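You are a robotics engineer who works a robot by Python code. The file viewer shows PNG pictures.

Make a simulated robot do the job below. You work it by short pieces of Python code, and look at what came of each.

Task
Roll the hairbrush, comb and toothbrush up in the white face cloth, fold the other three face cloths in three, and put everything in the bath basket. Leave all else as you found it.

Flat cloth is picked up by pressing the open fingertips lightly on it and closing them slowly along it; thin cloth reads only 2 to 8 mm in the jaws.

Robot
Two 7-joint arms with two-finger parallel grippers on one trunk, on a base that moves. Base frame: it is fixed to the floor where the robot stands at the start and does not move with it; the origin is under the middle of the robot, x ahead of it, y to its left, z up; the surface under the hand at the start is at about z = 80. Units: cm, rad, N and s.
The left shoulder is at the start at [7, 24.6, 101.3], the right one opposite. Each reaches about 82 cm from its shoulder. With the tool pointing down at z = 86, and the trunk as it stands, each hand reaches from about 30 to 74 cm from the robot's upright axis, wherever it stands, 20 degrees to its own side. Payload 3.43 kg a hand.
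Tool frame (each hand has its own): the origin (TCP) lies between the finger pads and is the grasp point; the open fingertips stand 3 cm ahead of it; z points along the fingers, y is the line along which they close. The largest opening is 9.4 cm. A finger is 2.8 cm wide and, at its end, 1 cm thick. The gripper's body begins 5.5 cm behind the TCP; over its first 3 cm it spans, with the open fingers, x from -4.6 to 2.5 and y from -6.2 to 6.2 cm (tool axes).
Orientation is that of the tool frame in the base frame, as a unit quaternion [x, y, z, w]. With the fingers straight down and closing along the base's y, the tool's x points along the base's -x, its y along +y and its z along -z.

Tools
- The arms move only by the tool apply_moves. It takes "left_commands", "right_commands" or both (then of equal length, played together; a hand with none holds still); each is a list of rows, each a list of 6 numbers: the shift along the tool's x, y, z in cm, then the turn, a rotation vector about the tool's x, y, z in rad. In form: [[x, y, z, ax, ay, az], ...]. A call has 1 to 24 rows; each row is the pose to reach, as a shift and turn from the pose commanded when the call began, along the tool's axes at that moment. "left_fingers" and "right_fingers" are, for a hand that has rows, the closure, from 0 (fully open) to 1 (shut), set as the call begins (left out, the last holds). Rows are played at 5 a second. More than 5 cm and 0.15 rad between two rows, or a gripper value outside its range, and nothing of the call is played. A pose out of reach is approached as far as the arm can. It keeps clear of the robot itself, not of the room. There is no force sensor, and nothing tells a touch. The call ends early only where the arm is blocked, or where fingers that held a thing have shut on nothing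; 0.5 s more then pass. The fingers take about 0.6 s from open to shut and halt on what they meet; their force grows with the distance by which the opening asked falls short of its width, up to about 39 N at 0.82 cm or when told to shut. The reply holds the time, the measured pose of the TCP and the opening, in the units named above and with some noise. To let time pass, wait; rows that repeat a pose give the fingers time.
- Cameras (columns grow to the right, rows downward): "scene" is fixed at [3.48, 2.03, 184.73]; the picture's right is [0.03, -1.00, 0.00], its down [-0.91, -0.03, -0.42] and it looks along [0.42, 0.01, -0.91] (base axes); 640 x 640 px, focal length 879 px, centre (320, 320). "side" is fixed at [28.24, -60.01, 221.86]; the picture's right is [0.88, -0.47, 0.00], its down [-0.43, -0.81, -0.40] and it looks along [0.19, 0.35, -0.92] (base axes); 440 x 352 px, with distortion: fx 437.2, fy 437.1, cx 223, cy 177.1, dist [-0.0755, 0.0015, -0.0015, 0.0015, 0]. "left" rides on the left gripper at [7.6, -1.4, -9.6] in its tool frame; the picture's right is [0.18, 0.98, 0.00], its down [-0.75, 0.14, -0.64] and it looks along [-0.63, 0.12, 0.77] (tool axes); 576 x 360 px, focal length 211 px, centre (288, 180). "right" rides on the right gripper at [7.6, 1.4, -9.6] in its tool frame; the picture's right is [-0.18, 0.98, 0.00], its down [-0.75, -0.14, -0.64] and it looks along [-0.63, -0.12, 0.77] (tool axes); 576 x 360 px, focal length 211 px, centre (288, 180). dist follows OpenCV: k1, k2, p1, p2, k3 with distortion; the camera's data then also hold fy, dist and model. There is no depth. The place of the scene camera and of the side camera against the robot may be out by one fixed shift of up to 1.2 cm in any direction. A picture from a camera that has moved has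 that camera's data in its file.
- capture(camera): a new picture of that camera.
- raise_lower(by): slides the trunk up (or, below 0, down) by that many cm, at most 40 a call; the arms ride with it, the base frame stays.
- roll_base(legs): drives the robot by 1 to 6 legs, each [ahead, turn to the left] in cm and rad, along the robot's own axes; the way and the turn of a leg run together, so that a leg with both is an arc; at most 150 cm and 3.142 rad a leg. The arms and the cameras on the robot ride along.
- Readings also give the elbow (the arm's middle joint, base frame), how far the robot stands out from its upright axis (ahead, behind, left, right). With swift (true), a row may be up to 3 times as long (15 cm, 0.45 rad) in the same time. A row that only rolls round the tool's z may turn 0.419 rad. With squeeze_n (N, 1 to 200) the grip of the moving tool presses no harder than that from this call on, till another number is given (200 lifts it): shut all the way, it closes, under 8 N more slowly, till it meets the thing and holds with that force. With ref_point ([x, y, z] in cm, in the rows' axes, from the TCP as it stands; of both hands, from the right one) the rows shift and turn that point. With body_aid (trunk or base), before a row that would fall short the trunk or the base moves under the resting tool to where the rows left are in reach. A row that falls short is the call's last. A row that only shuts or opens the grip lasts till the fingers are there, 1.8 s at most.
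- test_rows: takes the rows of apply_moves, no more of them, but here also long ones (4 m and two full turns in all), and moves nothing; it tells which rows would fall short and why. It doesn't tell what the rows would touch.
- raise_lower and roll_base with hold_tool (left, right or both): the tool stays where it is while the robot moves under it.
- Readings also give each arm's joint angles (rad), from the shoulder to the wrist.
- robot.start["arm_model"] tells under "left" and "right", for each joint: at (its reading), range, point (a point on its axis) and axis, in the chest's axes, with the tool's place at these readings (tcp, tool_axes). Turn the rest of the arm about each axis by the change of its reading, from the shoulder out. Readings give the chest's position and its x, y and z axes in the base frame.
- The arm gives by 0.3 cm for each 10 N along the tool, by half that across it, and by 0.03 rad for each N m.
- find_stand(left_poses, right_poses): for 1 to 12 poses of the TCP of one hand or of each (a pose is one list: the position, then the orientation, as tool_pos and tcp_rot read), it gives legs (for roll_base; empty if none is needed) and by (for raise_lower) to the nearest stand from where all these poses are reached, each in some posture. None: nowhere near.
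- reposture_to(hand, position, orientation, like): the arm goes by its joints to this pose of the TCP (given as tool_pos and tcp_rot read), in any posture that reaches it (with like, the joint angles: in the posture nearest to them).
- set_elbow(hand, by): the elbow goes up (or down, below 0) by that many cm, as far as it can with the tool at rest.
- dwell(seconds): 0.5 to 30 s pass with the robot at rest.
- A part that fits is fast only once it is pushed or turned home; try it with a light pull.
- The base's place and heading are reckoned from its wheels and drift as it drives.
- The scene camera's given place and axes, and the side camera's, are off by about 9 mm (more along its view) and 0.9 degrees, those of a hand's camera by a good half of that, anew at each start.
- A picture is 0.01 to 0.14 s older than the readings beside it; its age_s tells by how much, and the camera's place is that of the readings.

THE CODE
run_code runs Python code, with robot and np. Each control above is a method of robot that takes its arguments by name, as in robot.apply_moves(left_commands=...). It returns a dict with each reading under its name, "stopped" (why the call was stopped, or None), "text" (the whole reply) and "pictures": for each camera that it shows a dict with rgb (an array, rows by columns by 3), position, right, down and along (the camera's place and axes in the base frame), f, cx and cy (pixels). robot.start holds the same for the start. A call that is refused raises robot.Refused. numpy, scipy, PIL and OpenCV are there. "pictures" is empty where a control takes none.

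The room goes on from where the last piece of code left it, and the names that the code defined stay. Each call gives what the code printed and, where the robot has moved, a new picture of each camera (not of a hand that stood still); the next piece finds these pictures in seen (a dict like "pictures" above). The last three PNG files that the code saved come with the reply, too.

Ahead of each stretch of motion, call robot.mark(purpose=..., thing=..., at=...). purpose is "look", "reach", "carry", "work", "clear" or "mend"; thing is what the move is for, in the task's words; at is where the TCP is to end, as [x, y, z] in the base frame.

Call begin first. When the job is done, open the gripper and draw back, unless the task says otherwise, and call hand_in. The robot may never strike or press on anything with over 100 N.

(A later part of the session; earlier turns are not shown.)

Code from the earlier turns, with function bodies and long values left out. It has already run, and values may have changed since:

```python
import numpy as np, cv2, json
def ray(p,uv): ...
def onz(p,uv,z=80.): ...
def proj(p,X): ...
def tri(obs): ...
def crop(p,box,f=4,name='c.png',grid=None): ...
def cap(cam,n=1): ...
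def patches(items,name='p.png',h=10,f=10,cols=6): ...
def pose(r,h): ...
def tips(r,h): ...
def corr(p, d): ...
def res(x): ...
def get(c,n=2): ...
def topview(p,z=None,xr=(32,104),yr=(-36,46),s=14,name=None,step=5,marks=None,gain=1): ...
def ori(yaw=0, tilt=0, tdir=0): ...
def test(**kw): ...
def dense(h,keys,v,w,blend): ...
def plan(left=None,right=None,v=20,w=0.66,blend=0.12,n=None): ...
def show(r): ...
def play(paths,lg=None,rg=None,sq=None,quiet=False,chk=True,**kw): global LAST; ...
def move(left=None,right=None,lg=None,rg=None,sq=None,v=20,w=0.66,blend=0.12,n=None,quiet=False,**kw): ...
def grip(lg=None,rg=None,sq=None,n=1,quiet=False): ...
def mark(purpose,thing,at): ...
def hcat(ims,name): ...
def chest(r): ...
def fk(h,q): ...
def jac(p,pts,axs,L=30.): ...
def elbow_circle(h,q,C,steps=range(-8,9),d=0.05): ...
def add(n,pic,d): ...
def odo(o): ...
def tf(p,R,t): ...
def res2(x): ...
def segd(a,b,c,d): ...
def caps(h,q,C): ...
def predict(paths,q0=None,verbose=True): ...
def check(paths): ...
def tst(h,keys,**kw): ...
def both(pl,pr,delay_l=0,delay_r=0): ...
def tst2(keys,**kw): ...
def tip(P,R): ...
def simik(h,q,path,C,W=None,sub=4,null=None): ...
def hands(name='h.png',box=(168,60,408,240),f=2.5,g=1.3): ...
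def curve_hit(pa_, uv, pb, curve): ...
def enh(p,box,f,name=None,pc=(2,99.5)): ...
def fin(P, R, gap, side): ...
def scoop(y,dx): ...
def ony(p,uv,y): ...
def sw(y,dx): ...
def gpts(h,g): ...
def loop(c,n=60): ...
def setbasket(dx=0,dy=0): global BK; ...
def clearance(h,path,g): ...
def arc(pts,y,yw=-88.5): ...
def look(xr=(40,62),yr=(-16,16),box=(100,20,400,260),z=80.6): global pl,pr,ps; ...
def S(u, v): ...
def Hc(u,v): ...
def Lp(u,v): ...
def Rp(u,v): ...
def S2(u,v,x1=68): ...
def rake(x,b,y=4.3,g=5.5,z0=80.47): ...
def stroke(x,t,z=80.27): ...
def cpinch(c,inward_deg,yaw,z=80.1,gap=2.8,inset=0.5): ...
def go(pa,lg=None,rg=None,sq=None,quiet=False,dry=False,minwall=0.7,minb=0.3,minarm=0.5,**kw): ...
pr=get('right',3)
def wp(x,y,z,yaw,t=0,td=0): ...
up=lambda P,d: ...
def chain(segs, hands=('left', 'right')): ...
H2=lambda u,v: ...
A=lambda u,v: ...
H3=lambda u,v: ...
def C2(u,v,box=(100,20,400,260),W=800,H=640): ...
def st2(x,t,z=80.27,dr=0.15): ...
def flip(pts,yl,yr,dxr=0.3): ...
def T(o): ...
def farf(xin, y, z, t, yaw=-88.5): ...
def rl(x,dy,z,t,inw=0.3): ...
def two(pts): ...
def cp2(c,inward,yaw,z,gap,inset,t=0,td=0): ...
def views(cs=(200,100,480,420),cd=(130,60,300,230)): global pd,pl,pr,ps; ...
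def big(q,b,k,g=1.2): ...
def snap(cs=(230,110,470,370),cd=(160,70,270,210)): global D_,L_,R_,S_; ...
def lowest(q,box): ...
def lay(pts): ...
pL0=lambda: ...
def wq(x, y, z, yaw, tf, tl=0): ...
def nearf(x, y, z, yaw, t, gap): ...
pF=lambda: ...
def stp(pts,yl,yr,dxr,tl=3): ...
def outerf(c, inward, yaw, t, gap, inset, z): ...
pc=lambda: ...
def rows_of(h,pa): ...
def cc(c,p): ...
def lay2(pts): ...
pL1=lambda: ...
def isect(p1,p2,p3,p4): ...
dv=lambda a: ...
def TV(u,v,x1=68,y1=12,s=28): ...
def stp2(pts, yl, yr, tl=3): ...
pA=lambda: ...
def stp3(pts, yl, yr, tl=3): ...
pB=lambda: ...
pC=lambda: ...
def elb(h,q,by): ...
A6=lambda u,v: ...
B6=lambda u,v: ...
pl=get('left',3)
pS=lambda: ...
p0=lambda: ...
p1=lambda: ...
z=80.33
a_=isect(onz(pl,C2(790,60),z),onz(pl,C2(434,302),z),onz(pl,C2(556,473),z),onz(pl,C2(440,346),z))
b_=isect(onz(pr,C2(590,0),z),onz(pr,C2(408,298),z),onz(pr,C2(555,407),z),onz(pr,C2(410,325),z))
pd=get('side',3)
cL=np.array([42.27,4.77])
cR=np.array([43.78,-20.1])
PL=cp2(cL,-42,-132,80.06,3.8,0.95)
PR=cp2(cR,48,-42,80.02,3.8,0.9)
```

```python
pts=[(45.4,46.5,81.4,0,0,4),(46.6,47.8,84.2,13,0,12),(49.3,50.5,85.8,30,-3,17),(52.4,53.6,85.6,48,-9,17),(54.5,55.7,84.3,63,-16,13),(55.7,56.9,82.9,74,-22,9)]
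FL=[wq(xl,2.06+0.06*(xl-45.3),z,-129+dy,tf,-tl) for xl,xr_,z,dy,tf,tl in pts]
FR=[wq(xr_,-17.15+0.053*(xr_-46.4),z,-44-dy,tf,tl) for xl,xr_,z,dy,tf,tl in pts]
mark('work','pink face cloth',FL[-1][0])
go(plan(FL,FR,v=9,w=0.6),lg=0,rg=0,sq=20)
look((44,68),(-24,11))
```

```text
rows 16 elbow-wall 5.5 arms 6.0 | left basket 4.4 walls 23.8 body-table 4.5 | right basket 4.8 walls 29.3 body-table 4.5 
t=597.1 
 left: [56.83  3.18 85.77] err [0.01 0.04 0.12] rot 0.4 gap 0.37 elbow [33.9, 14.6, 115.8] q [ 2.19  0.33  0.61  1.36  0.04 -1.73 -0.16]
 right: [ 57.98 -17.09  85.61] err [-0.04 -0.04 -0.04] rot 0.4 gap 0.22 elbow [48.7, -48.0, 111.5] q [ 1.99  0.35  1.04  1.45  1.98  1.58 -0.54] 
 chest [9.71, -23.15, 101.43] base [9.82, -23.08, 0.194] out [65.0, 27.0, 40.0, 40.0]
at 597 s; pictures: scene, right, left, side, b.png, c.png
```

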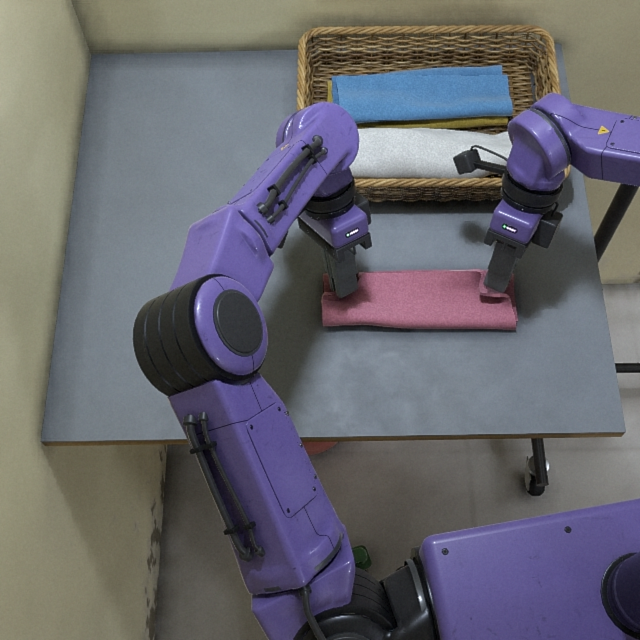

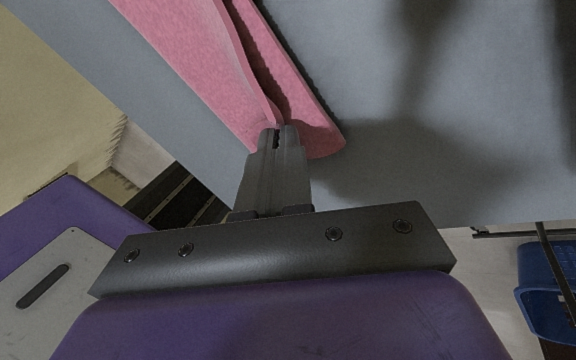

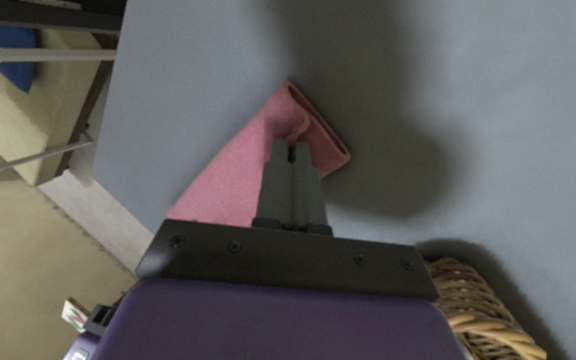

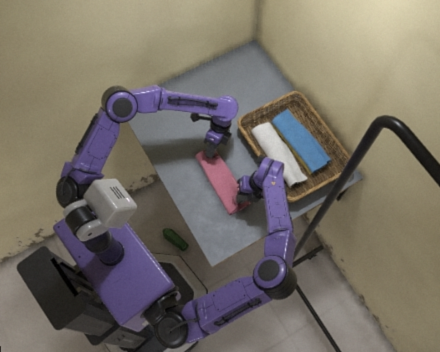

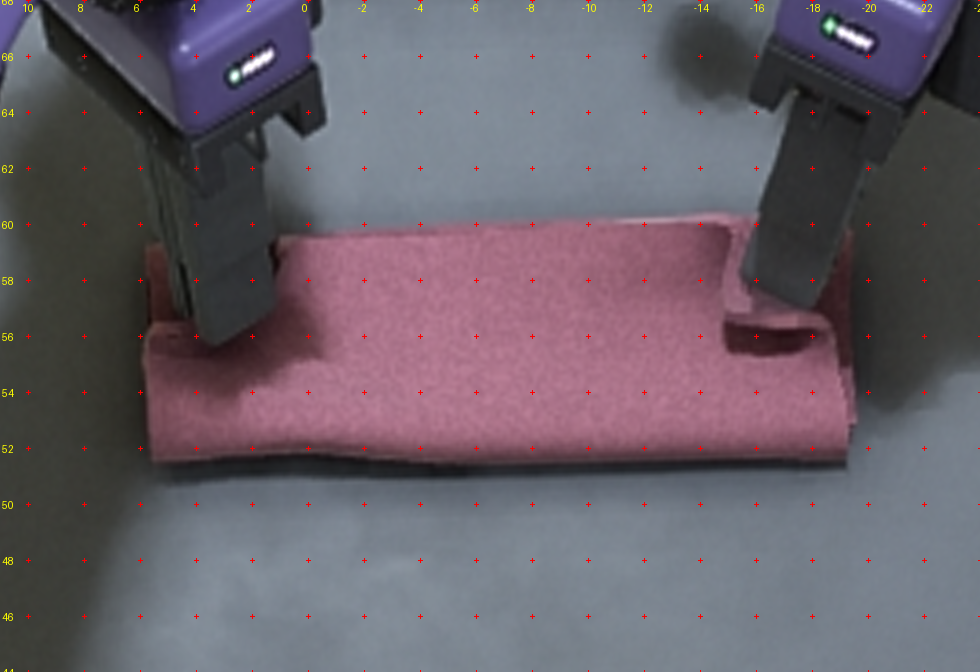

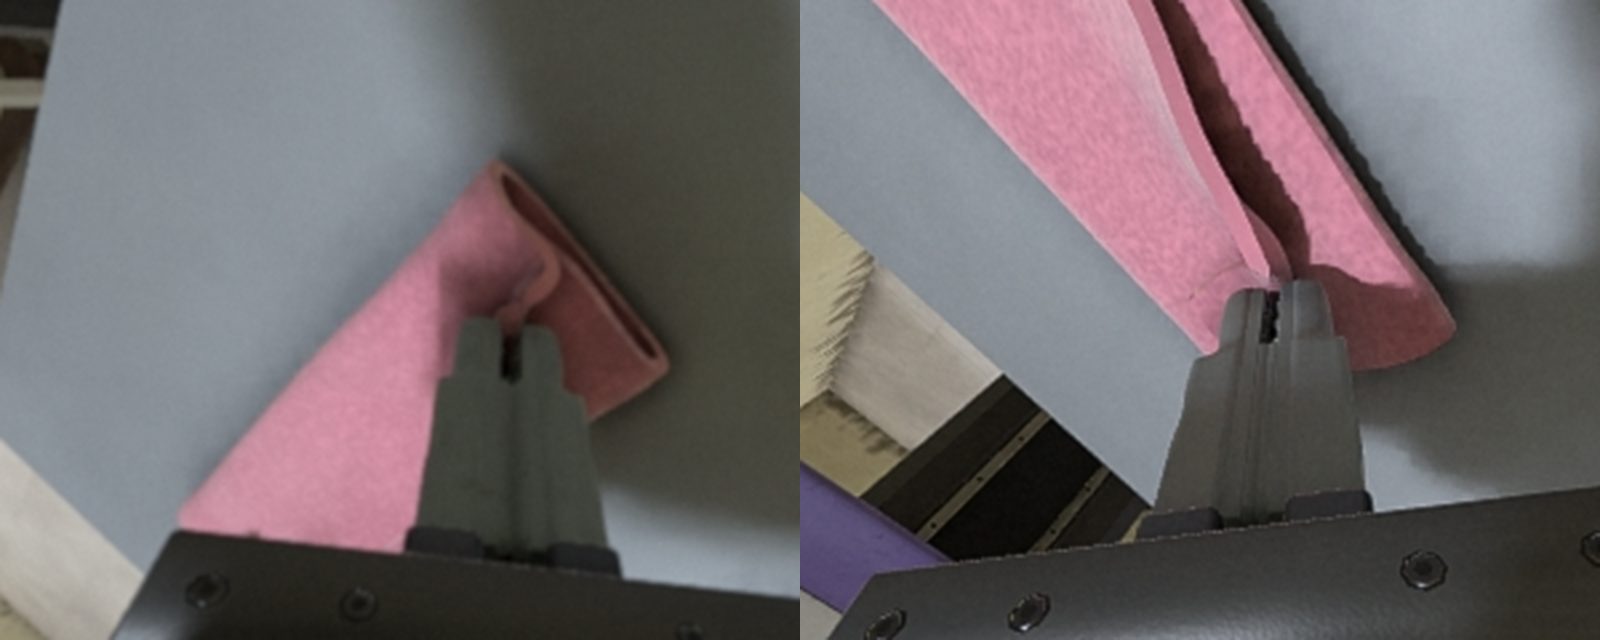

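```python
mark('clear','pink face cloth',[57,4,89])
go(plan(left=[wq(56.0,3.1,82.8,-55,-20,-8)],right=[wq(57.6,-17.1,82.8,-118,-20,8)],n=2),lg=2.0,rg=2.0,quiet=True)
go(plan(left=[wq(57.7,4.9,83.1,-58,-14,-6),wq(56.8,4.2,86.0,-79,-5,-4)],right=[wq(59.7,-18.8,83.1,-116,-14,6),wq(58.6,-18.2,86.0,-95,-5,4)],v=10))
look((44,68),(-24,11))
```

```text
rows 2 elbow-wall 17.9 arms 10.6 | left basket 4.4 walls 27.2 body-table 5.5 | right basket 4.5 walls 29.3 body-table 5.5 
rows 7 elbow-wall 14.3 arms 9.2 | left basket 4.4 walls 25.3 body-table 5.7 | right basket 4.4 walls 29.3 body-table 5.7 
t=600.0 
 left: [57.09  4.46 89.09] err [0.03 0.05 0.11] rot 0.3 gap 2.0 elbow [29.4, 18.3, 118.2] q [ 2.34  0.5   0.7   1.61 -0.34 -1.49 -0.51]
 right: [ 58.89 -18.37  88.88] err [ 0.03  0.04 -0.1 ] rot 0.4 gap 2.04 elbow [46.6, -49.1, 115.9] q [ 2.17  0.37  1.02  1.62  1.81  1.49 -0.74] 
 chest [9.74, -23.16, 101.51] base [9.82, -23.08, 0.194] out [60.0, 27.0, 45.0, 40.0]
at 600 s; pictures: scene, right, left, side, b.png, c.png
```

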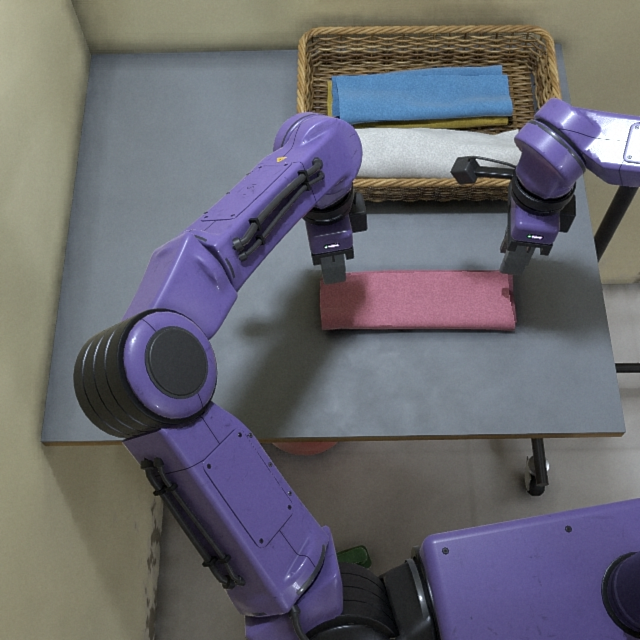

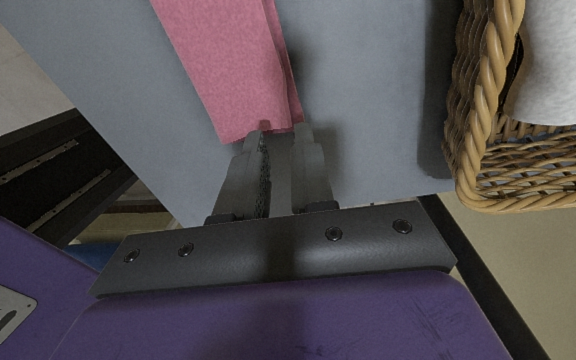

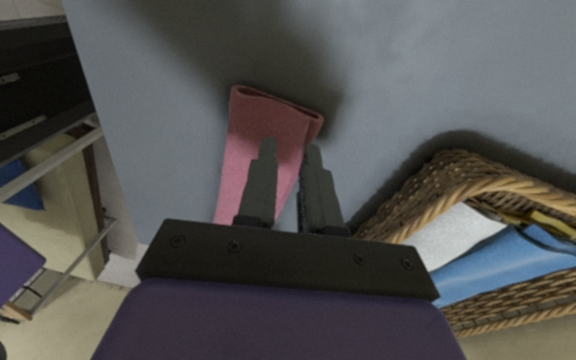

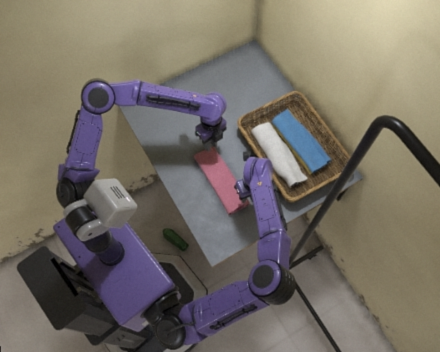

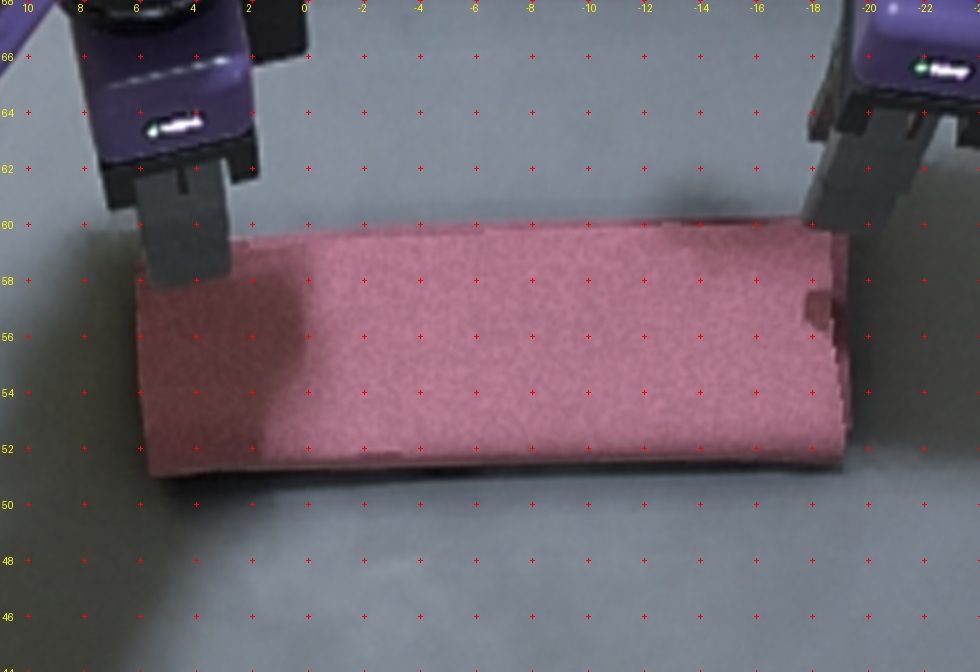

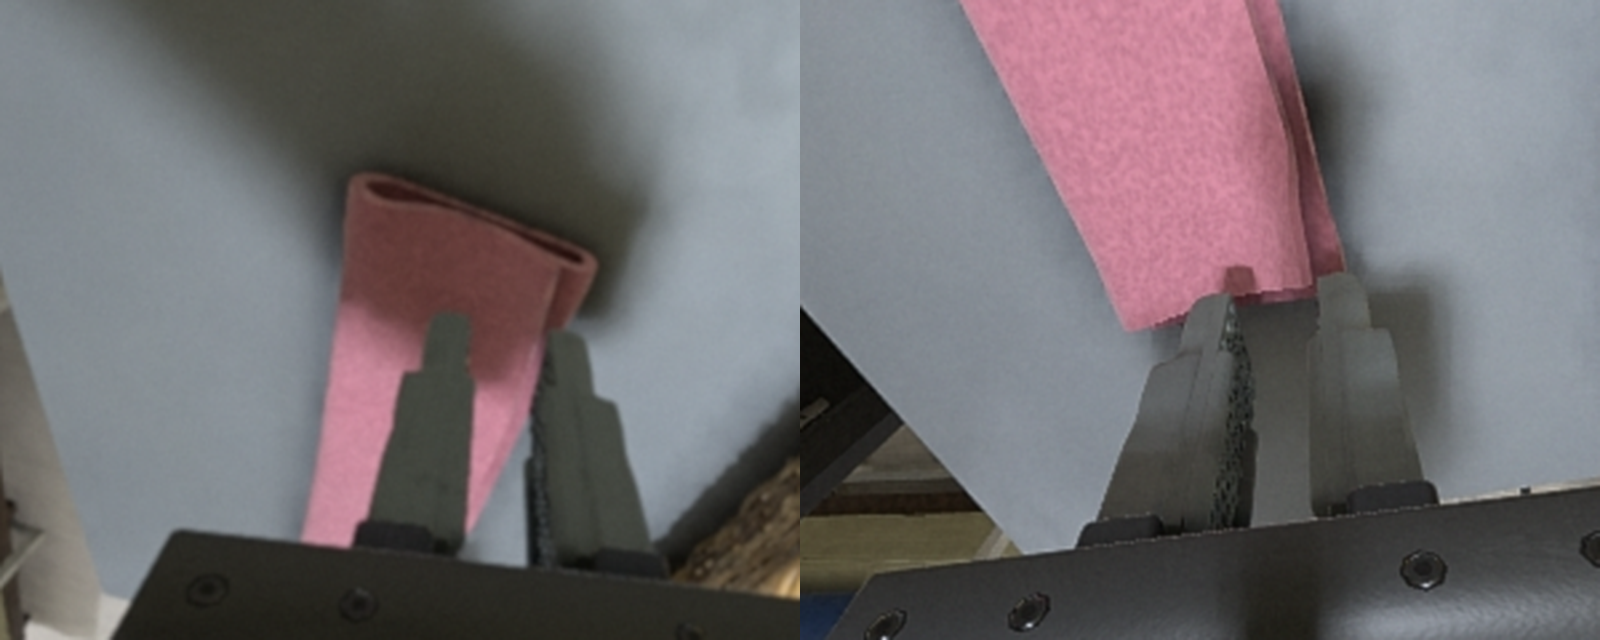

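```python
ln=[onz(pl,C2(*uv),80.8) for uv in ((347,190),(338,300))];lf=[onz(pl,C2(*uv),80.7) for uv in ((598,268),(568,328))]
rn=[onz(pr,C2(*uv),80.8) for uv in ((326,330),(262,200))];rf=[onz(pr,C2(*uv),80.7) for uv in ((546,268),(515,150))]
print(np.round(ln,2),np.round(lf,2),np.round(rn,2),np.round(rf,2))
xl_=(np.mean([p[0] for p in ln])+np.mean([p[0] for p in lf]))/2;xr_=(np.mean([p[0] for p in rn])+np.mean([p[0] for p in rf]))/2
print(xl_,xr_)
assert abs(xl_-55.1)<0.4 and abs(xr_-55.9)<0.4
GL=wq(xl_,3.3,80.25,-88,0,-3);GR=wq(xr_,-16.8,80.22,-88,0,3)
mark('reach','pink face cloth',GL[0])
go(plan(left=[up(GL,3.8),up(GL,2.2)],right=[up(GR,3.8),up(GR,2.2)],v=9),lg=9.4,rg=9.4,quiet=True)
go(plan(left=[GL],right=[GR],v=6))
look((44,68),(-24,11))
```

```text
[[50.62  5.   80.8 ]
 [51.02  0.85 80.8 ]] [[59.17  5.81 80.7 ]
 [59.26  3.26 80.7 ]] [[ 51.62 -19.17  80.8 ]
 [ 51.65 -14.37  80.8 ]] [[ 60.1  -18.69  80.7 ]
 [ 59.99 -14.96  80.7 ]]
55.016400753509856 55.84084813489534
rows 5 elbow-wall 12.5 arms 6.0 | left basket 6.4 walls 25.3 body-table 6.4 | right basket 5.2 walls 34.5 body-table 6.4 
rows 4 elbow-wall 12.3 arms 6.0 | left basket 7.8 walls 26.0 body-table 4.2 | right basket 7.3 walls 37.8 body-table 4.2 
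t=602.8 
 left: [55.    3.51 83.3 ] err [-0.02  0.05  0.05] rot 0.2 gap 9.4 elbow [29.0, 20.2, 116.7] q [ 2.3   0.57  0.69  1.81 -0.64 -1.23 -0.59]
 right: [ 55.83 -16.97  83.1 ] err [-0.01 -0.01 -0.12] rot 0.3 gap 9.4 elbow [47.4, -47.9, 114.6] q [ 2.11  0.33  1.    1.76  1.7   1.29 -0.59] 
 chest [9.72, -23.15, 101.52] base [9.82, -23.08, 0.194] out [56.0, 27.0, 46.0, 39.0]
at 603 s; pictures: scene, right, left, side, b.png, c.png
```

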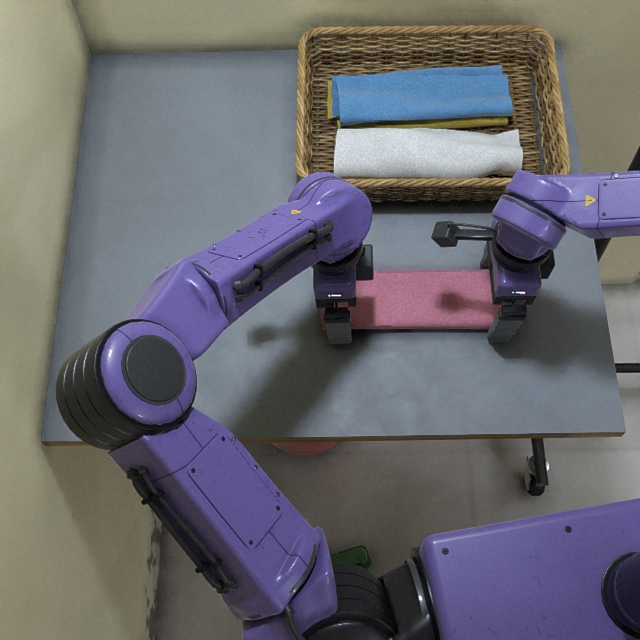

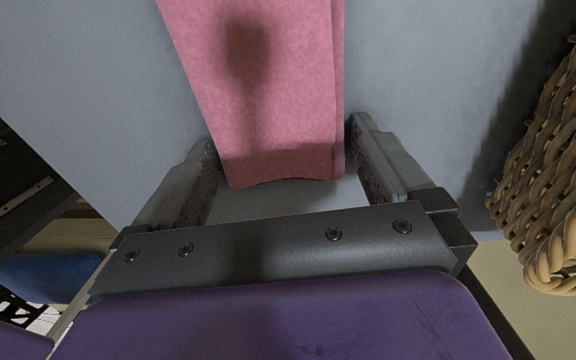

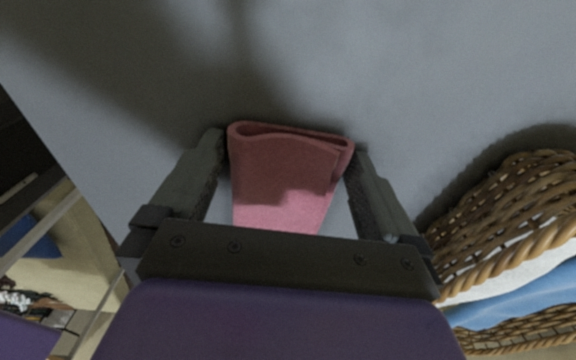

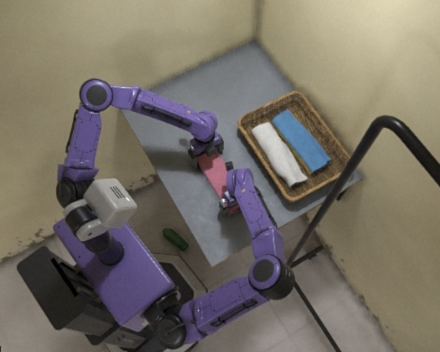

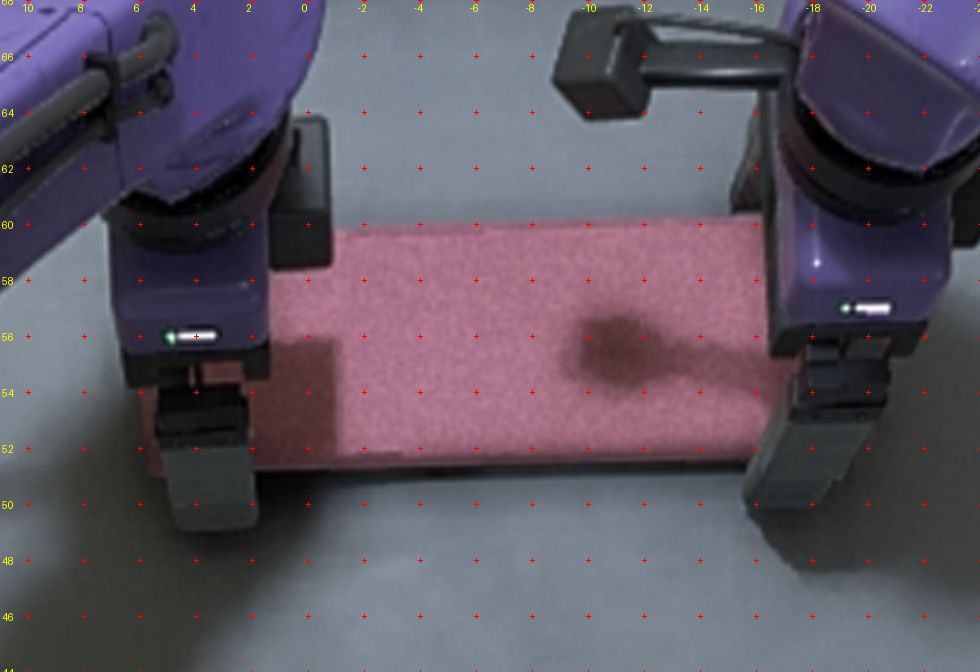

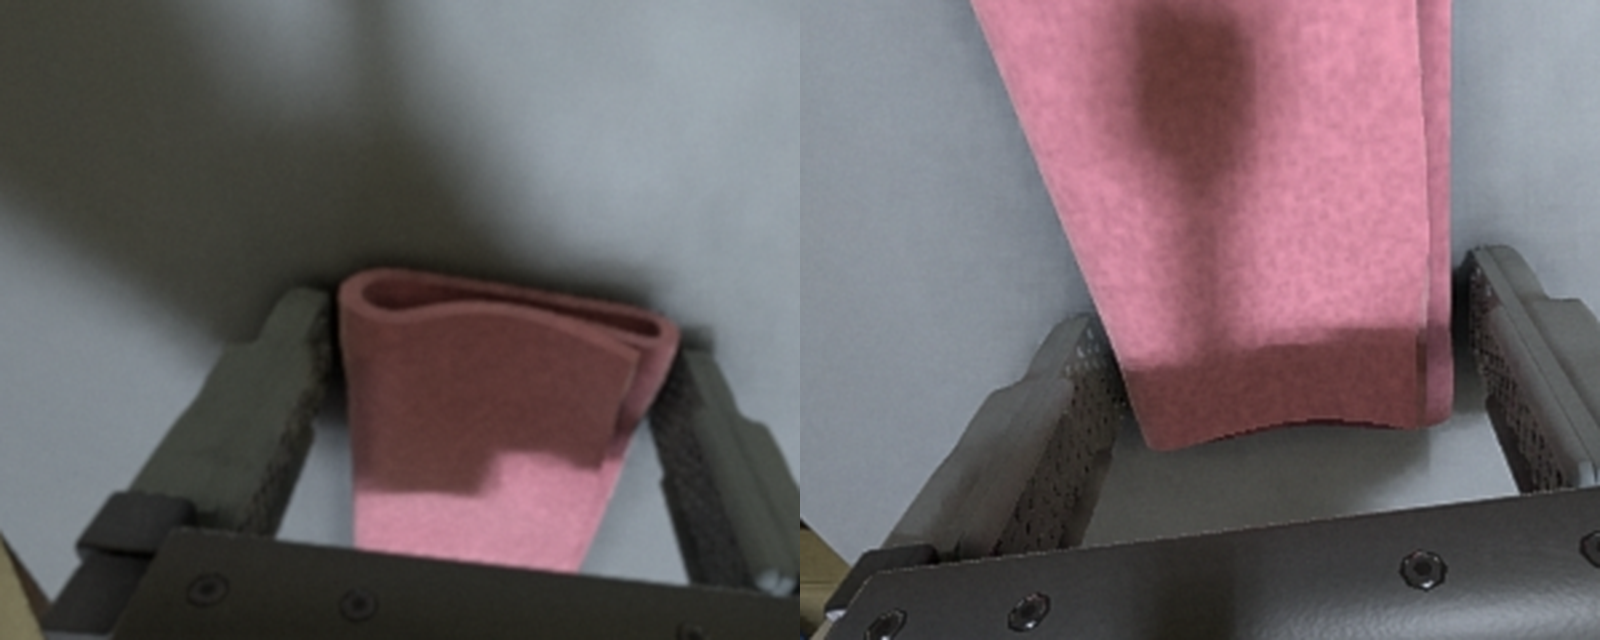

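```python
mark('carry','pink face cloth',[85.1,2,88])
grip(lg=0,rg=0,sq=7.5)
look((44,68),(-24,11))
```

```text
t=607.9 
 left: [55.08  3.5  83.36] err [0.06 0.04 0.11] rot 0.3 gap 2.29 elbow [29.0, 20.2, 116.7] q [ 2.3   0.57  0.69  1.81 -0.63 -1.23 -0.6 ]
 right: [ 55.85 -16.96  83.12] err [ 0.01 -0.   -0.1 ] rot 0.4 gap 2.33 elbow [47.4, -47.9, 114.6] q [ 2.11  0.33  1.    1.76  1.7   1.29 -0.6 ] 
 chest [9.71, -23.16, 101.52] base [9.82, -23.08, 0.194] out [56.0, 27.0, 46.0, 39.0]
at 608 s; pictures: scene, right, left, side, b.png, c.png
```

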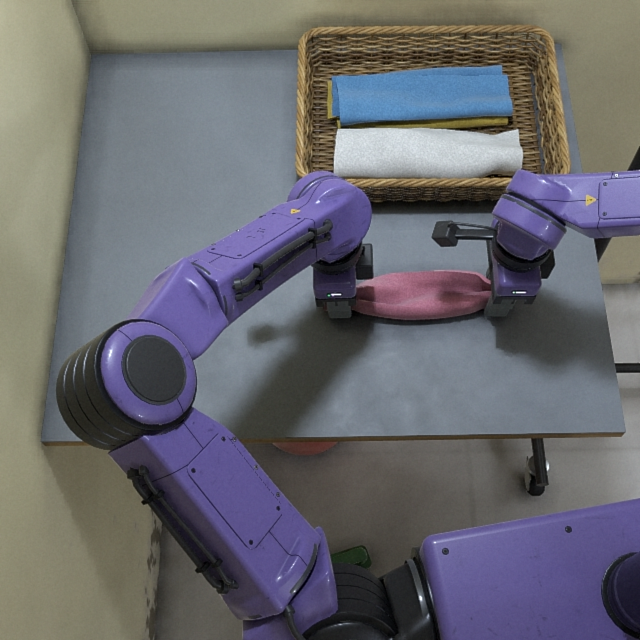

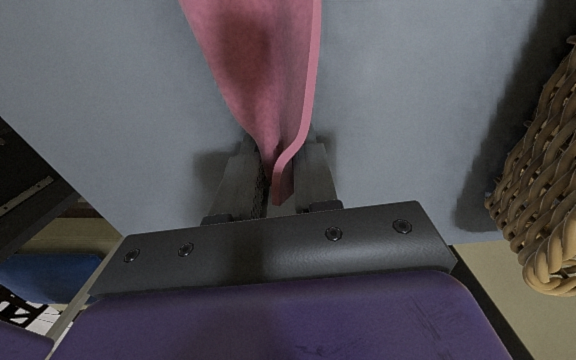

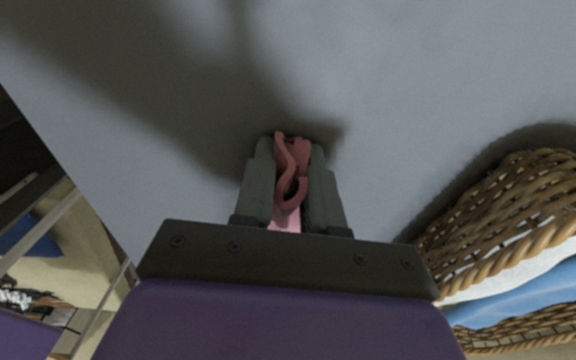

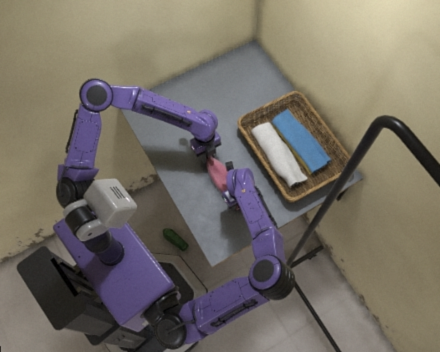

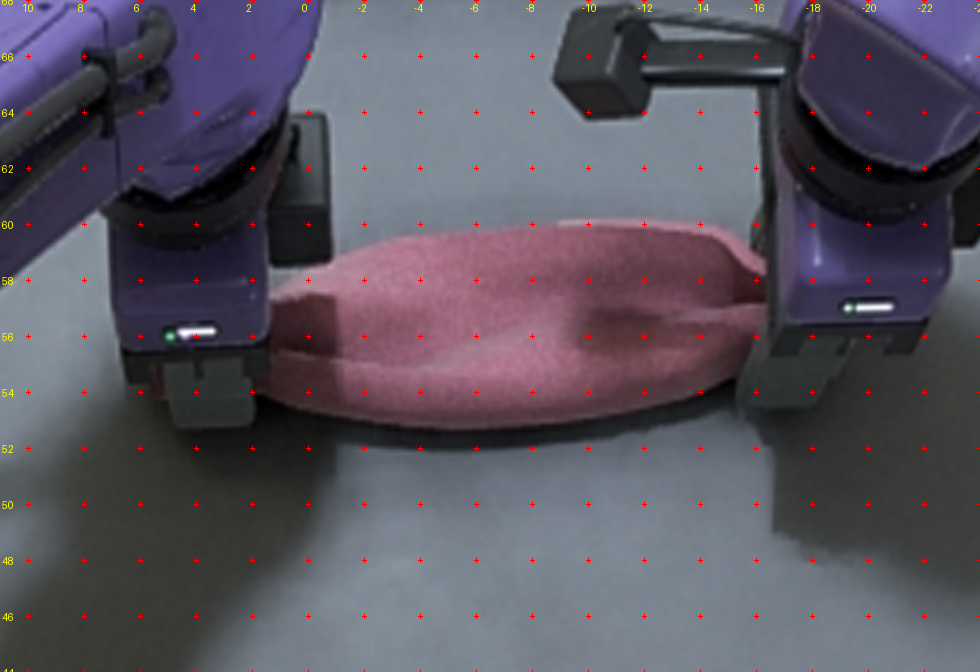

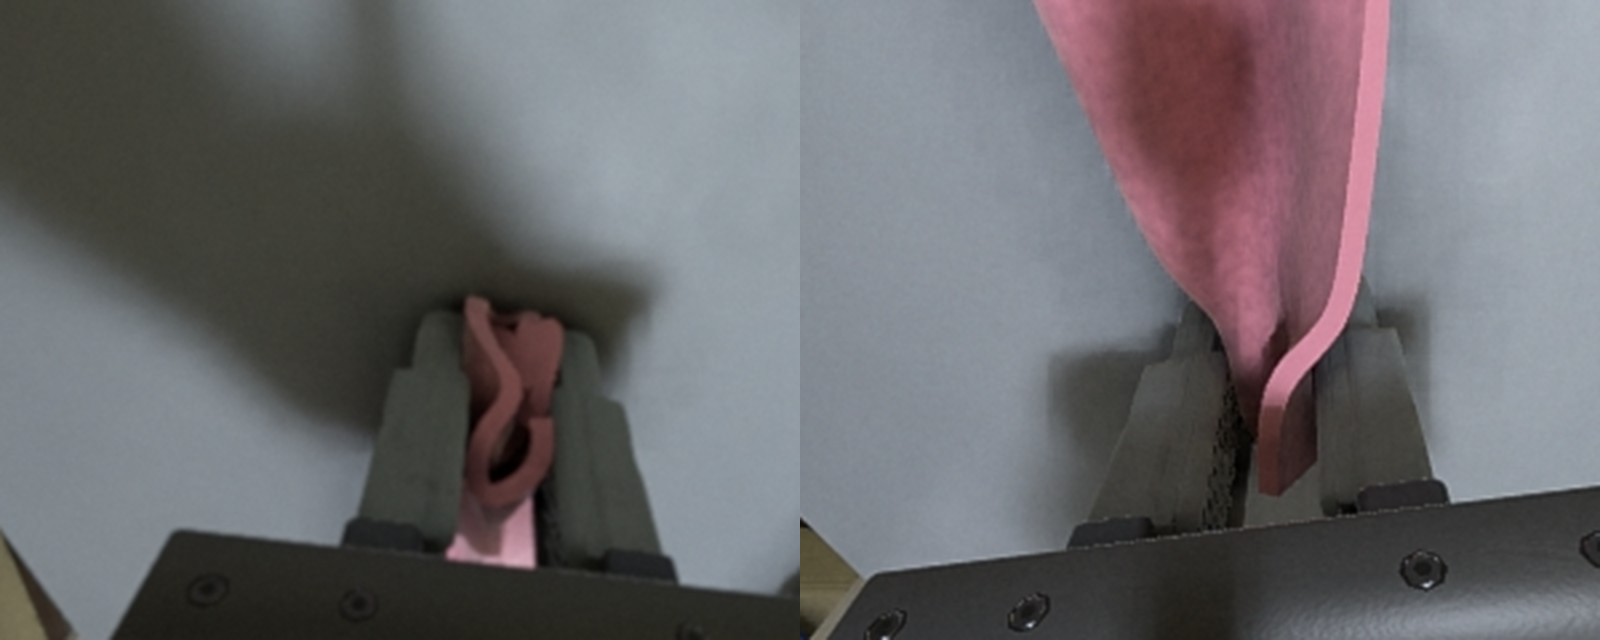

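```python
pB=lambda:plan(*stp3([(55.3,0,83,1,1,0.8,-88),(58.3,-0.3,88.3,6,6,0.7,-88),(66,-0.6,91.3,14,12,0.6,-88.2),(77,-0.9,91.8,26,20,0.5,-88.4),(84,-1.0,91,35,26,0.4,-88.5),(86.5,-1.0,88.3,36,26,0.3,-88.5),(86.7,-1.0,85.9,36,26,0.3,-88.5)],3.3,-16.8),v=13)
pa=pB();go(pa,dry=True);predict(pa)
go(pa,lg=0,rg=0,sq=12)
look((70,100),(-27,11),z=84.5)
```

```text
rows 18 elbow-wall 12.4 arms 6.0 | left basket 4.3 walls 11.3 body-table 4.9 | right basket 4.4 walls 11.6 body-table 4.9 
rows 18 wall 12.4 arms 6.0 wrist-cam low 88.6 body
  left end q [ 1.75  0.01  0.94  0.46 -0.72 -0.99 -1.1 ] elbow [ 40.33   6.14 105.01] margin 0.42 j2 min|j6| 0.99 err 0.00
  right end q [ 1.78 -0.06  0.95  0.43  1.63  1.32 -1.3 ] elbow [ 48.51 -36.09 105.72] margin 0.34 j2 min|j6| 1.30 err 0.00
rows 18 elbow-wall 12.4 arms 6.0 | left basket 4.7 walls 12.2 body-table 4.9 | right basket 4.7 walls 12.2 body-table 4.9 
t=612.1 
 left: [84.92  2.42 88.48] err [-0.02 -0.03  0.16] rot 0.2 gap 1.59 elbow [40.3, 6.1, 105.2] q [ 1.77  0.01  0.91  0.46 -0.69 -0.99 -1.1 ]
 right: [ 85.63 -18.    88.35] err [-0.06 -0.05 -0.24] rot 0.5 gap 1.81 elbow [48.5, -36.0, 105.5] q [ 1.77 -0.07  0.95  0.42  1.62  1.33 -1.31] 
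 chest [9.74, -23.15, 101.41] base [9.82, -23.08, 0.194] out [82.0, 27.0, 31.0, 31.0]
at 612 s; pictures: scene, right, left, side, b.png, c.png
```

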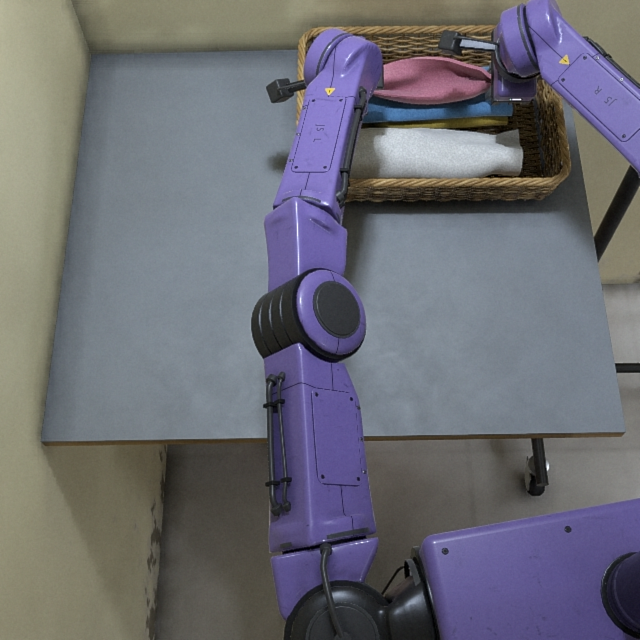

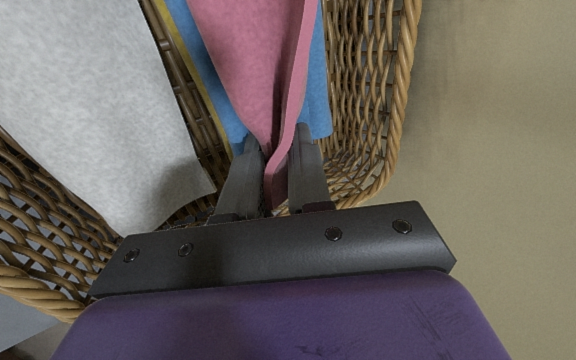

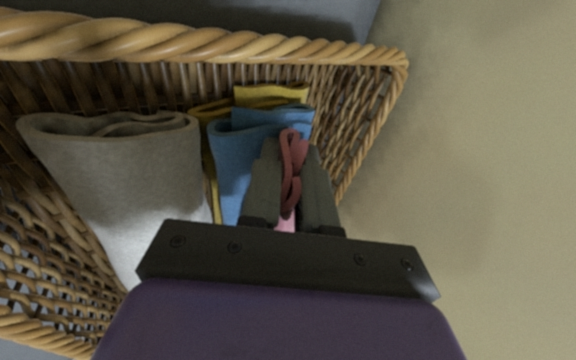

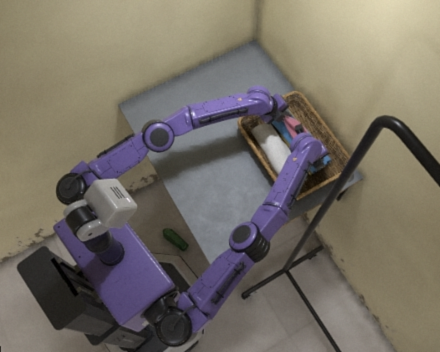

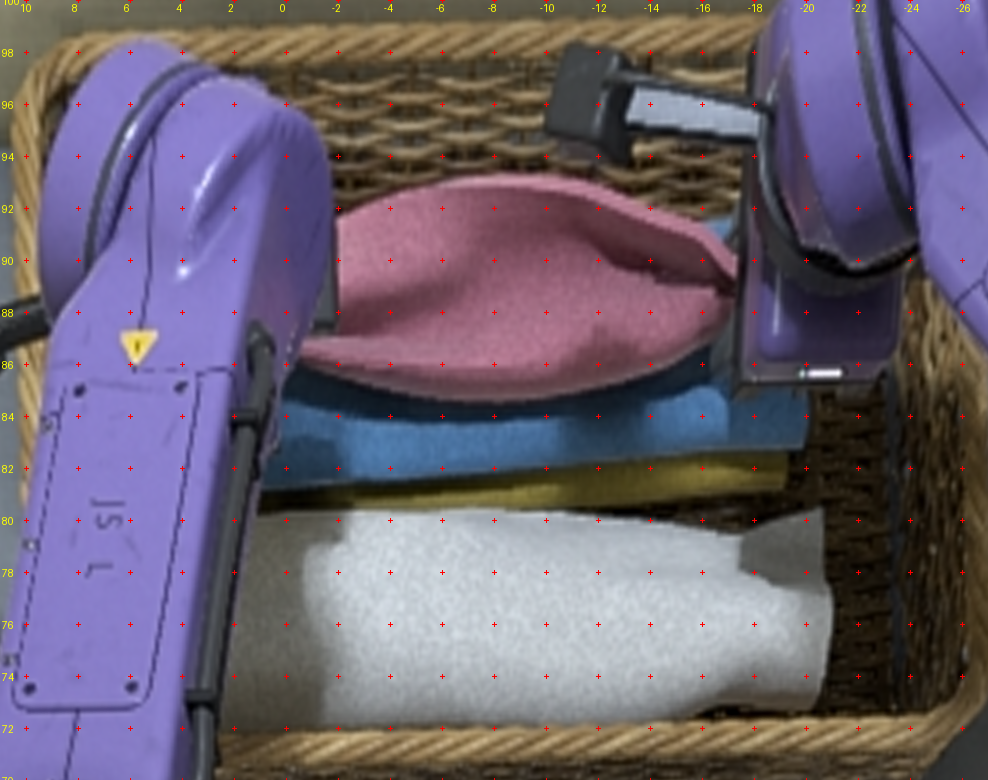

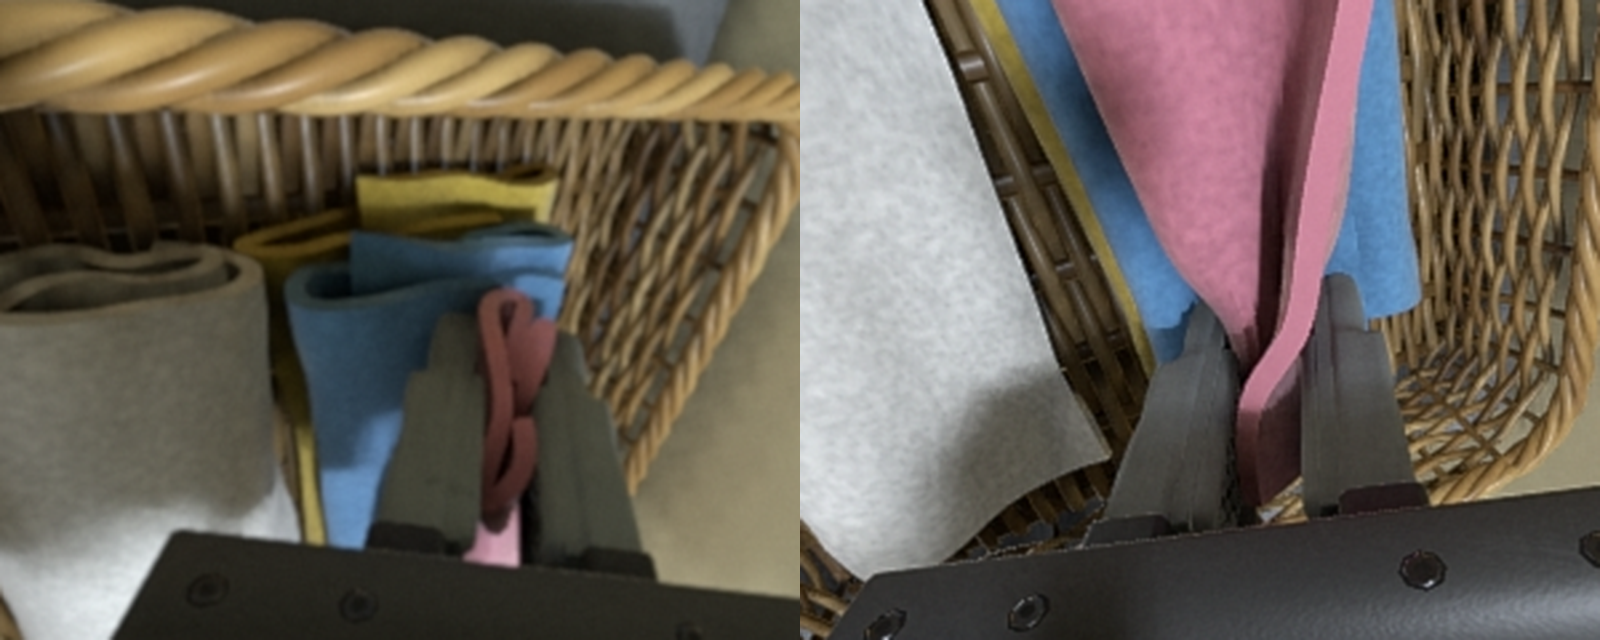

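```python
go(plan(left=[wq(86.5,2.3,86.2,-88.5,35.5,-3)],right=[wq(86.5,-17.8,86.3,-88.5,25,3)],n=2),quiet=True)
mark('clear','pink face cloth',[85.2,-18,89])
grip(rg=6.3)
look((70,100),(-27,11),z=84.5)
```

```text
rows 2 elbow-wall 26.8 arms 6.4 | left basket 4.9 walls 11.7 body-table 7.9 | right basket 5.5 walls 12.1 body-table 8.6 
t=613.6 
 left: [84.72  2.45 88.75] err [-0.04  0.    0.11] rot 0.3 gap 1.59 elbow [40.2, 6.4, 105.7] q [ 1.78  0.02  0.9   0.49 -0.69 -0.99 -1.09]
 right: [ 85.27 -18.02  88.81] err [ 0.04 -0.07 -0.2 ] rot 0.1 gap 6.29 elbow [48.6, -36.5, 106.1] q [ 1.79 -0.05  0.95  0.46  1.62  1.34 -1.3 ] 
 chest [9.74, -23.16, 101.41] base [9.82, -23.08, 0.194] out [82.0, 27.0, 32.0, 31.0]
at 614 s; pictures: scene, right, side, b.png, c.png
```

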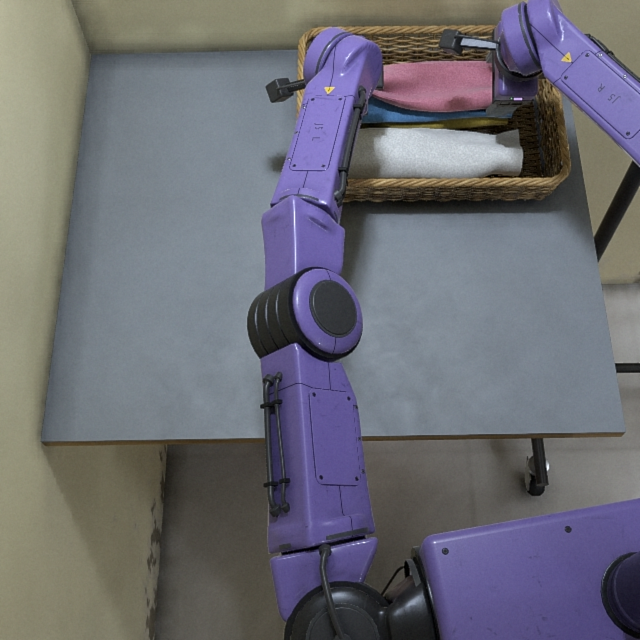

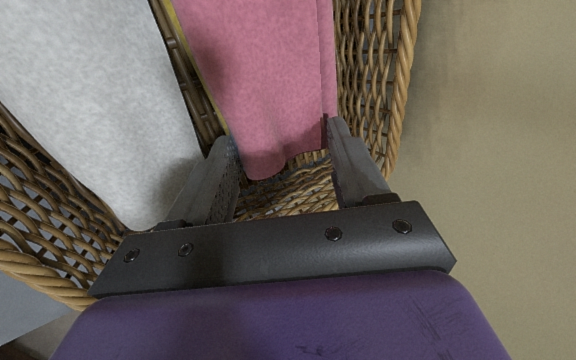

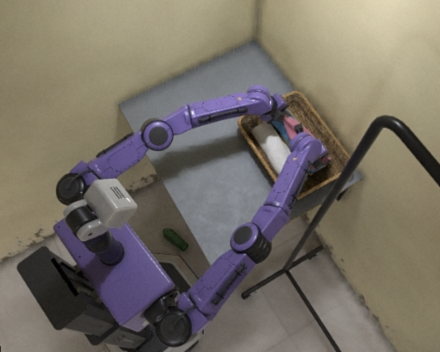

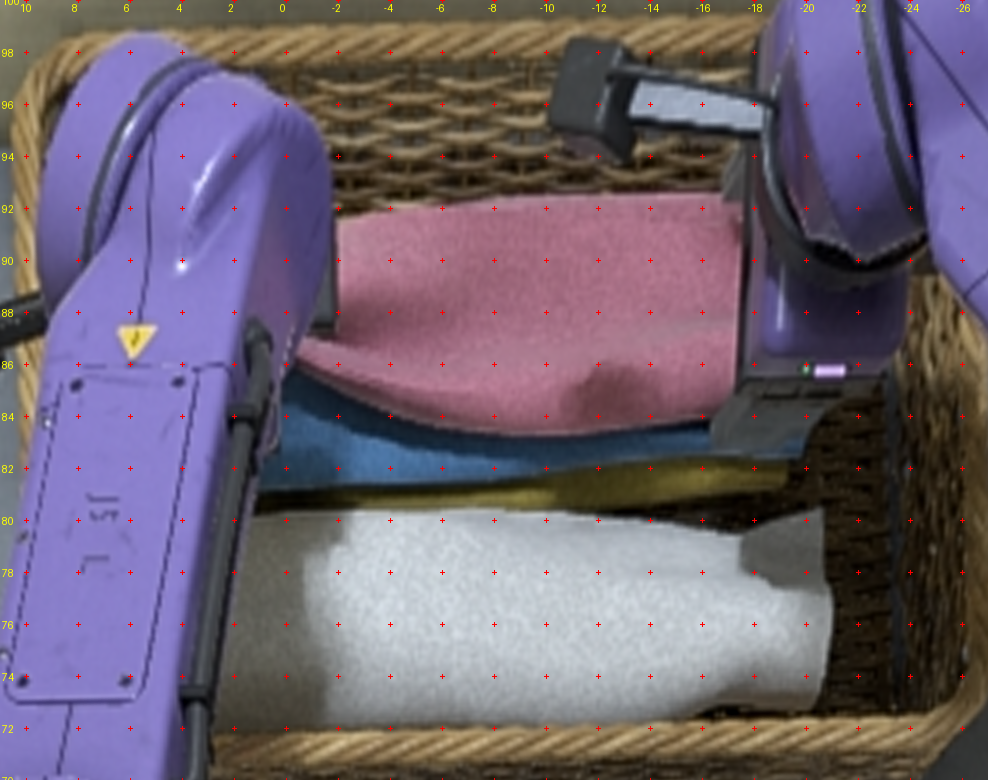

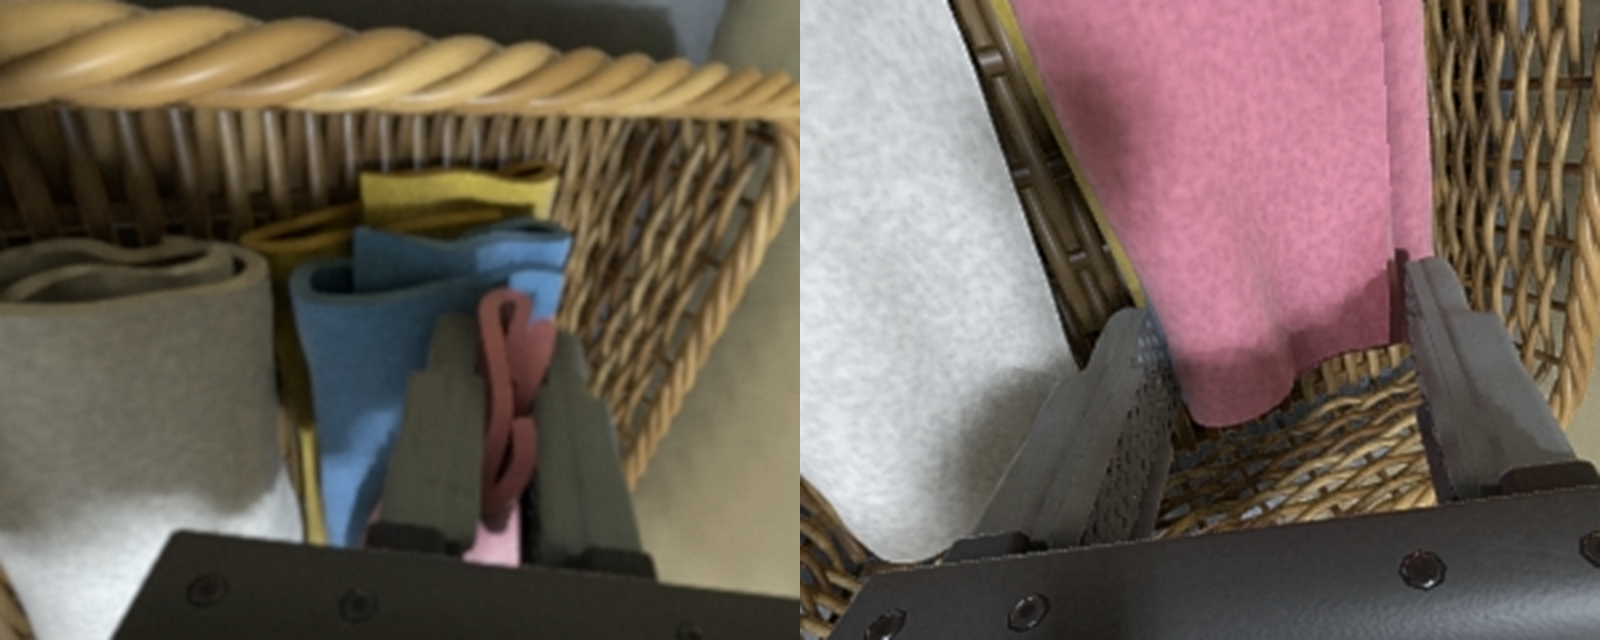

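```python
go(plan(left=[wq(86.4,2.3,86.9,-88.5,35,-3)],right=[wq(86.2,-17.9,87.4,-88.5,26,3)],n=2),quiet=True)
grip(lg=6.5,rg=8.0)
look((70,100),(-27,11),z=84.5)
```

```text
rows 2 elbow-wall 26.9 arms 6.3 | left basket 4.9 walls 11.8 body-table 8.4 | right basket 5.7 walls 10.4 body-table 8.4 
t=615.2 
 left: [84.7   2.42 89.45] err [ 0.02 -0.03  0.1 ] rot 0.3 gap 6.51 elbow [40.3, 5.7, 105.4] q [ 1.77 -0.    0.92  0.43 -0.66 -1.05 -1.1 ]
 right: [ 84.89 -18.08  89.91] err [ 0.   -0.03 -0.18] rot 0.4 gap 7.99 elbow [48.7, -37.5, 107.5] q [ 1.84 -0.02  0.95  0.55  1.61  1.33 -1.25] 
 chest [9.73, -23.16, 101.41] base [9.82, -23.08, 0.194] out [84.0, 27.0, 31.0, 31.0]
at 615 s; pictures: scene, right, left, side, b.png, c.png
```

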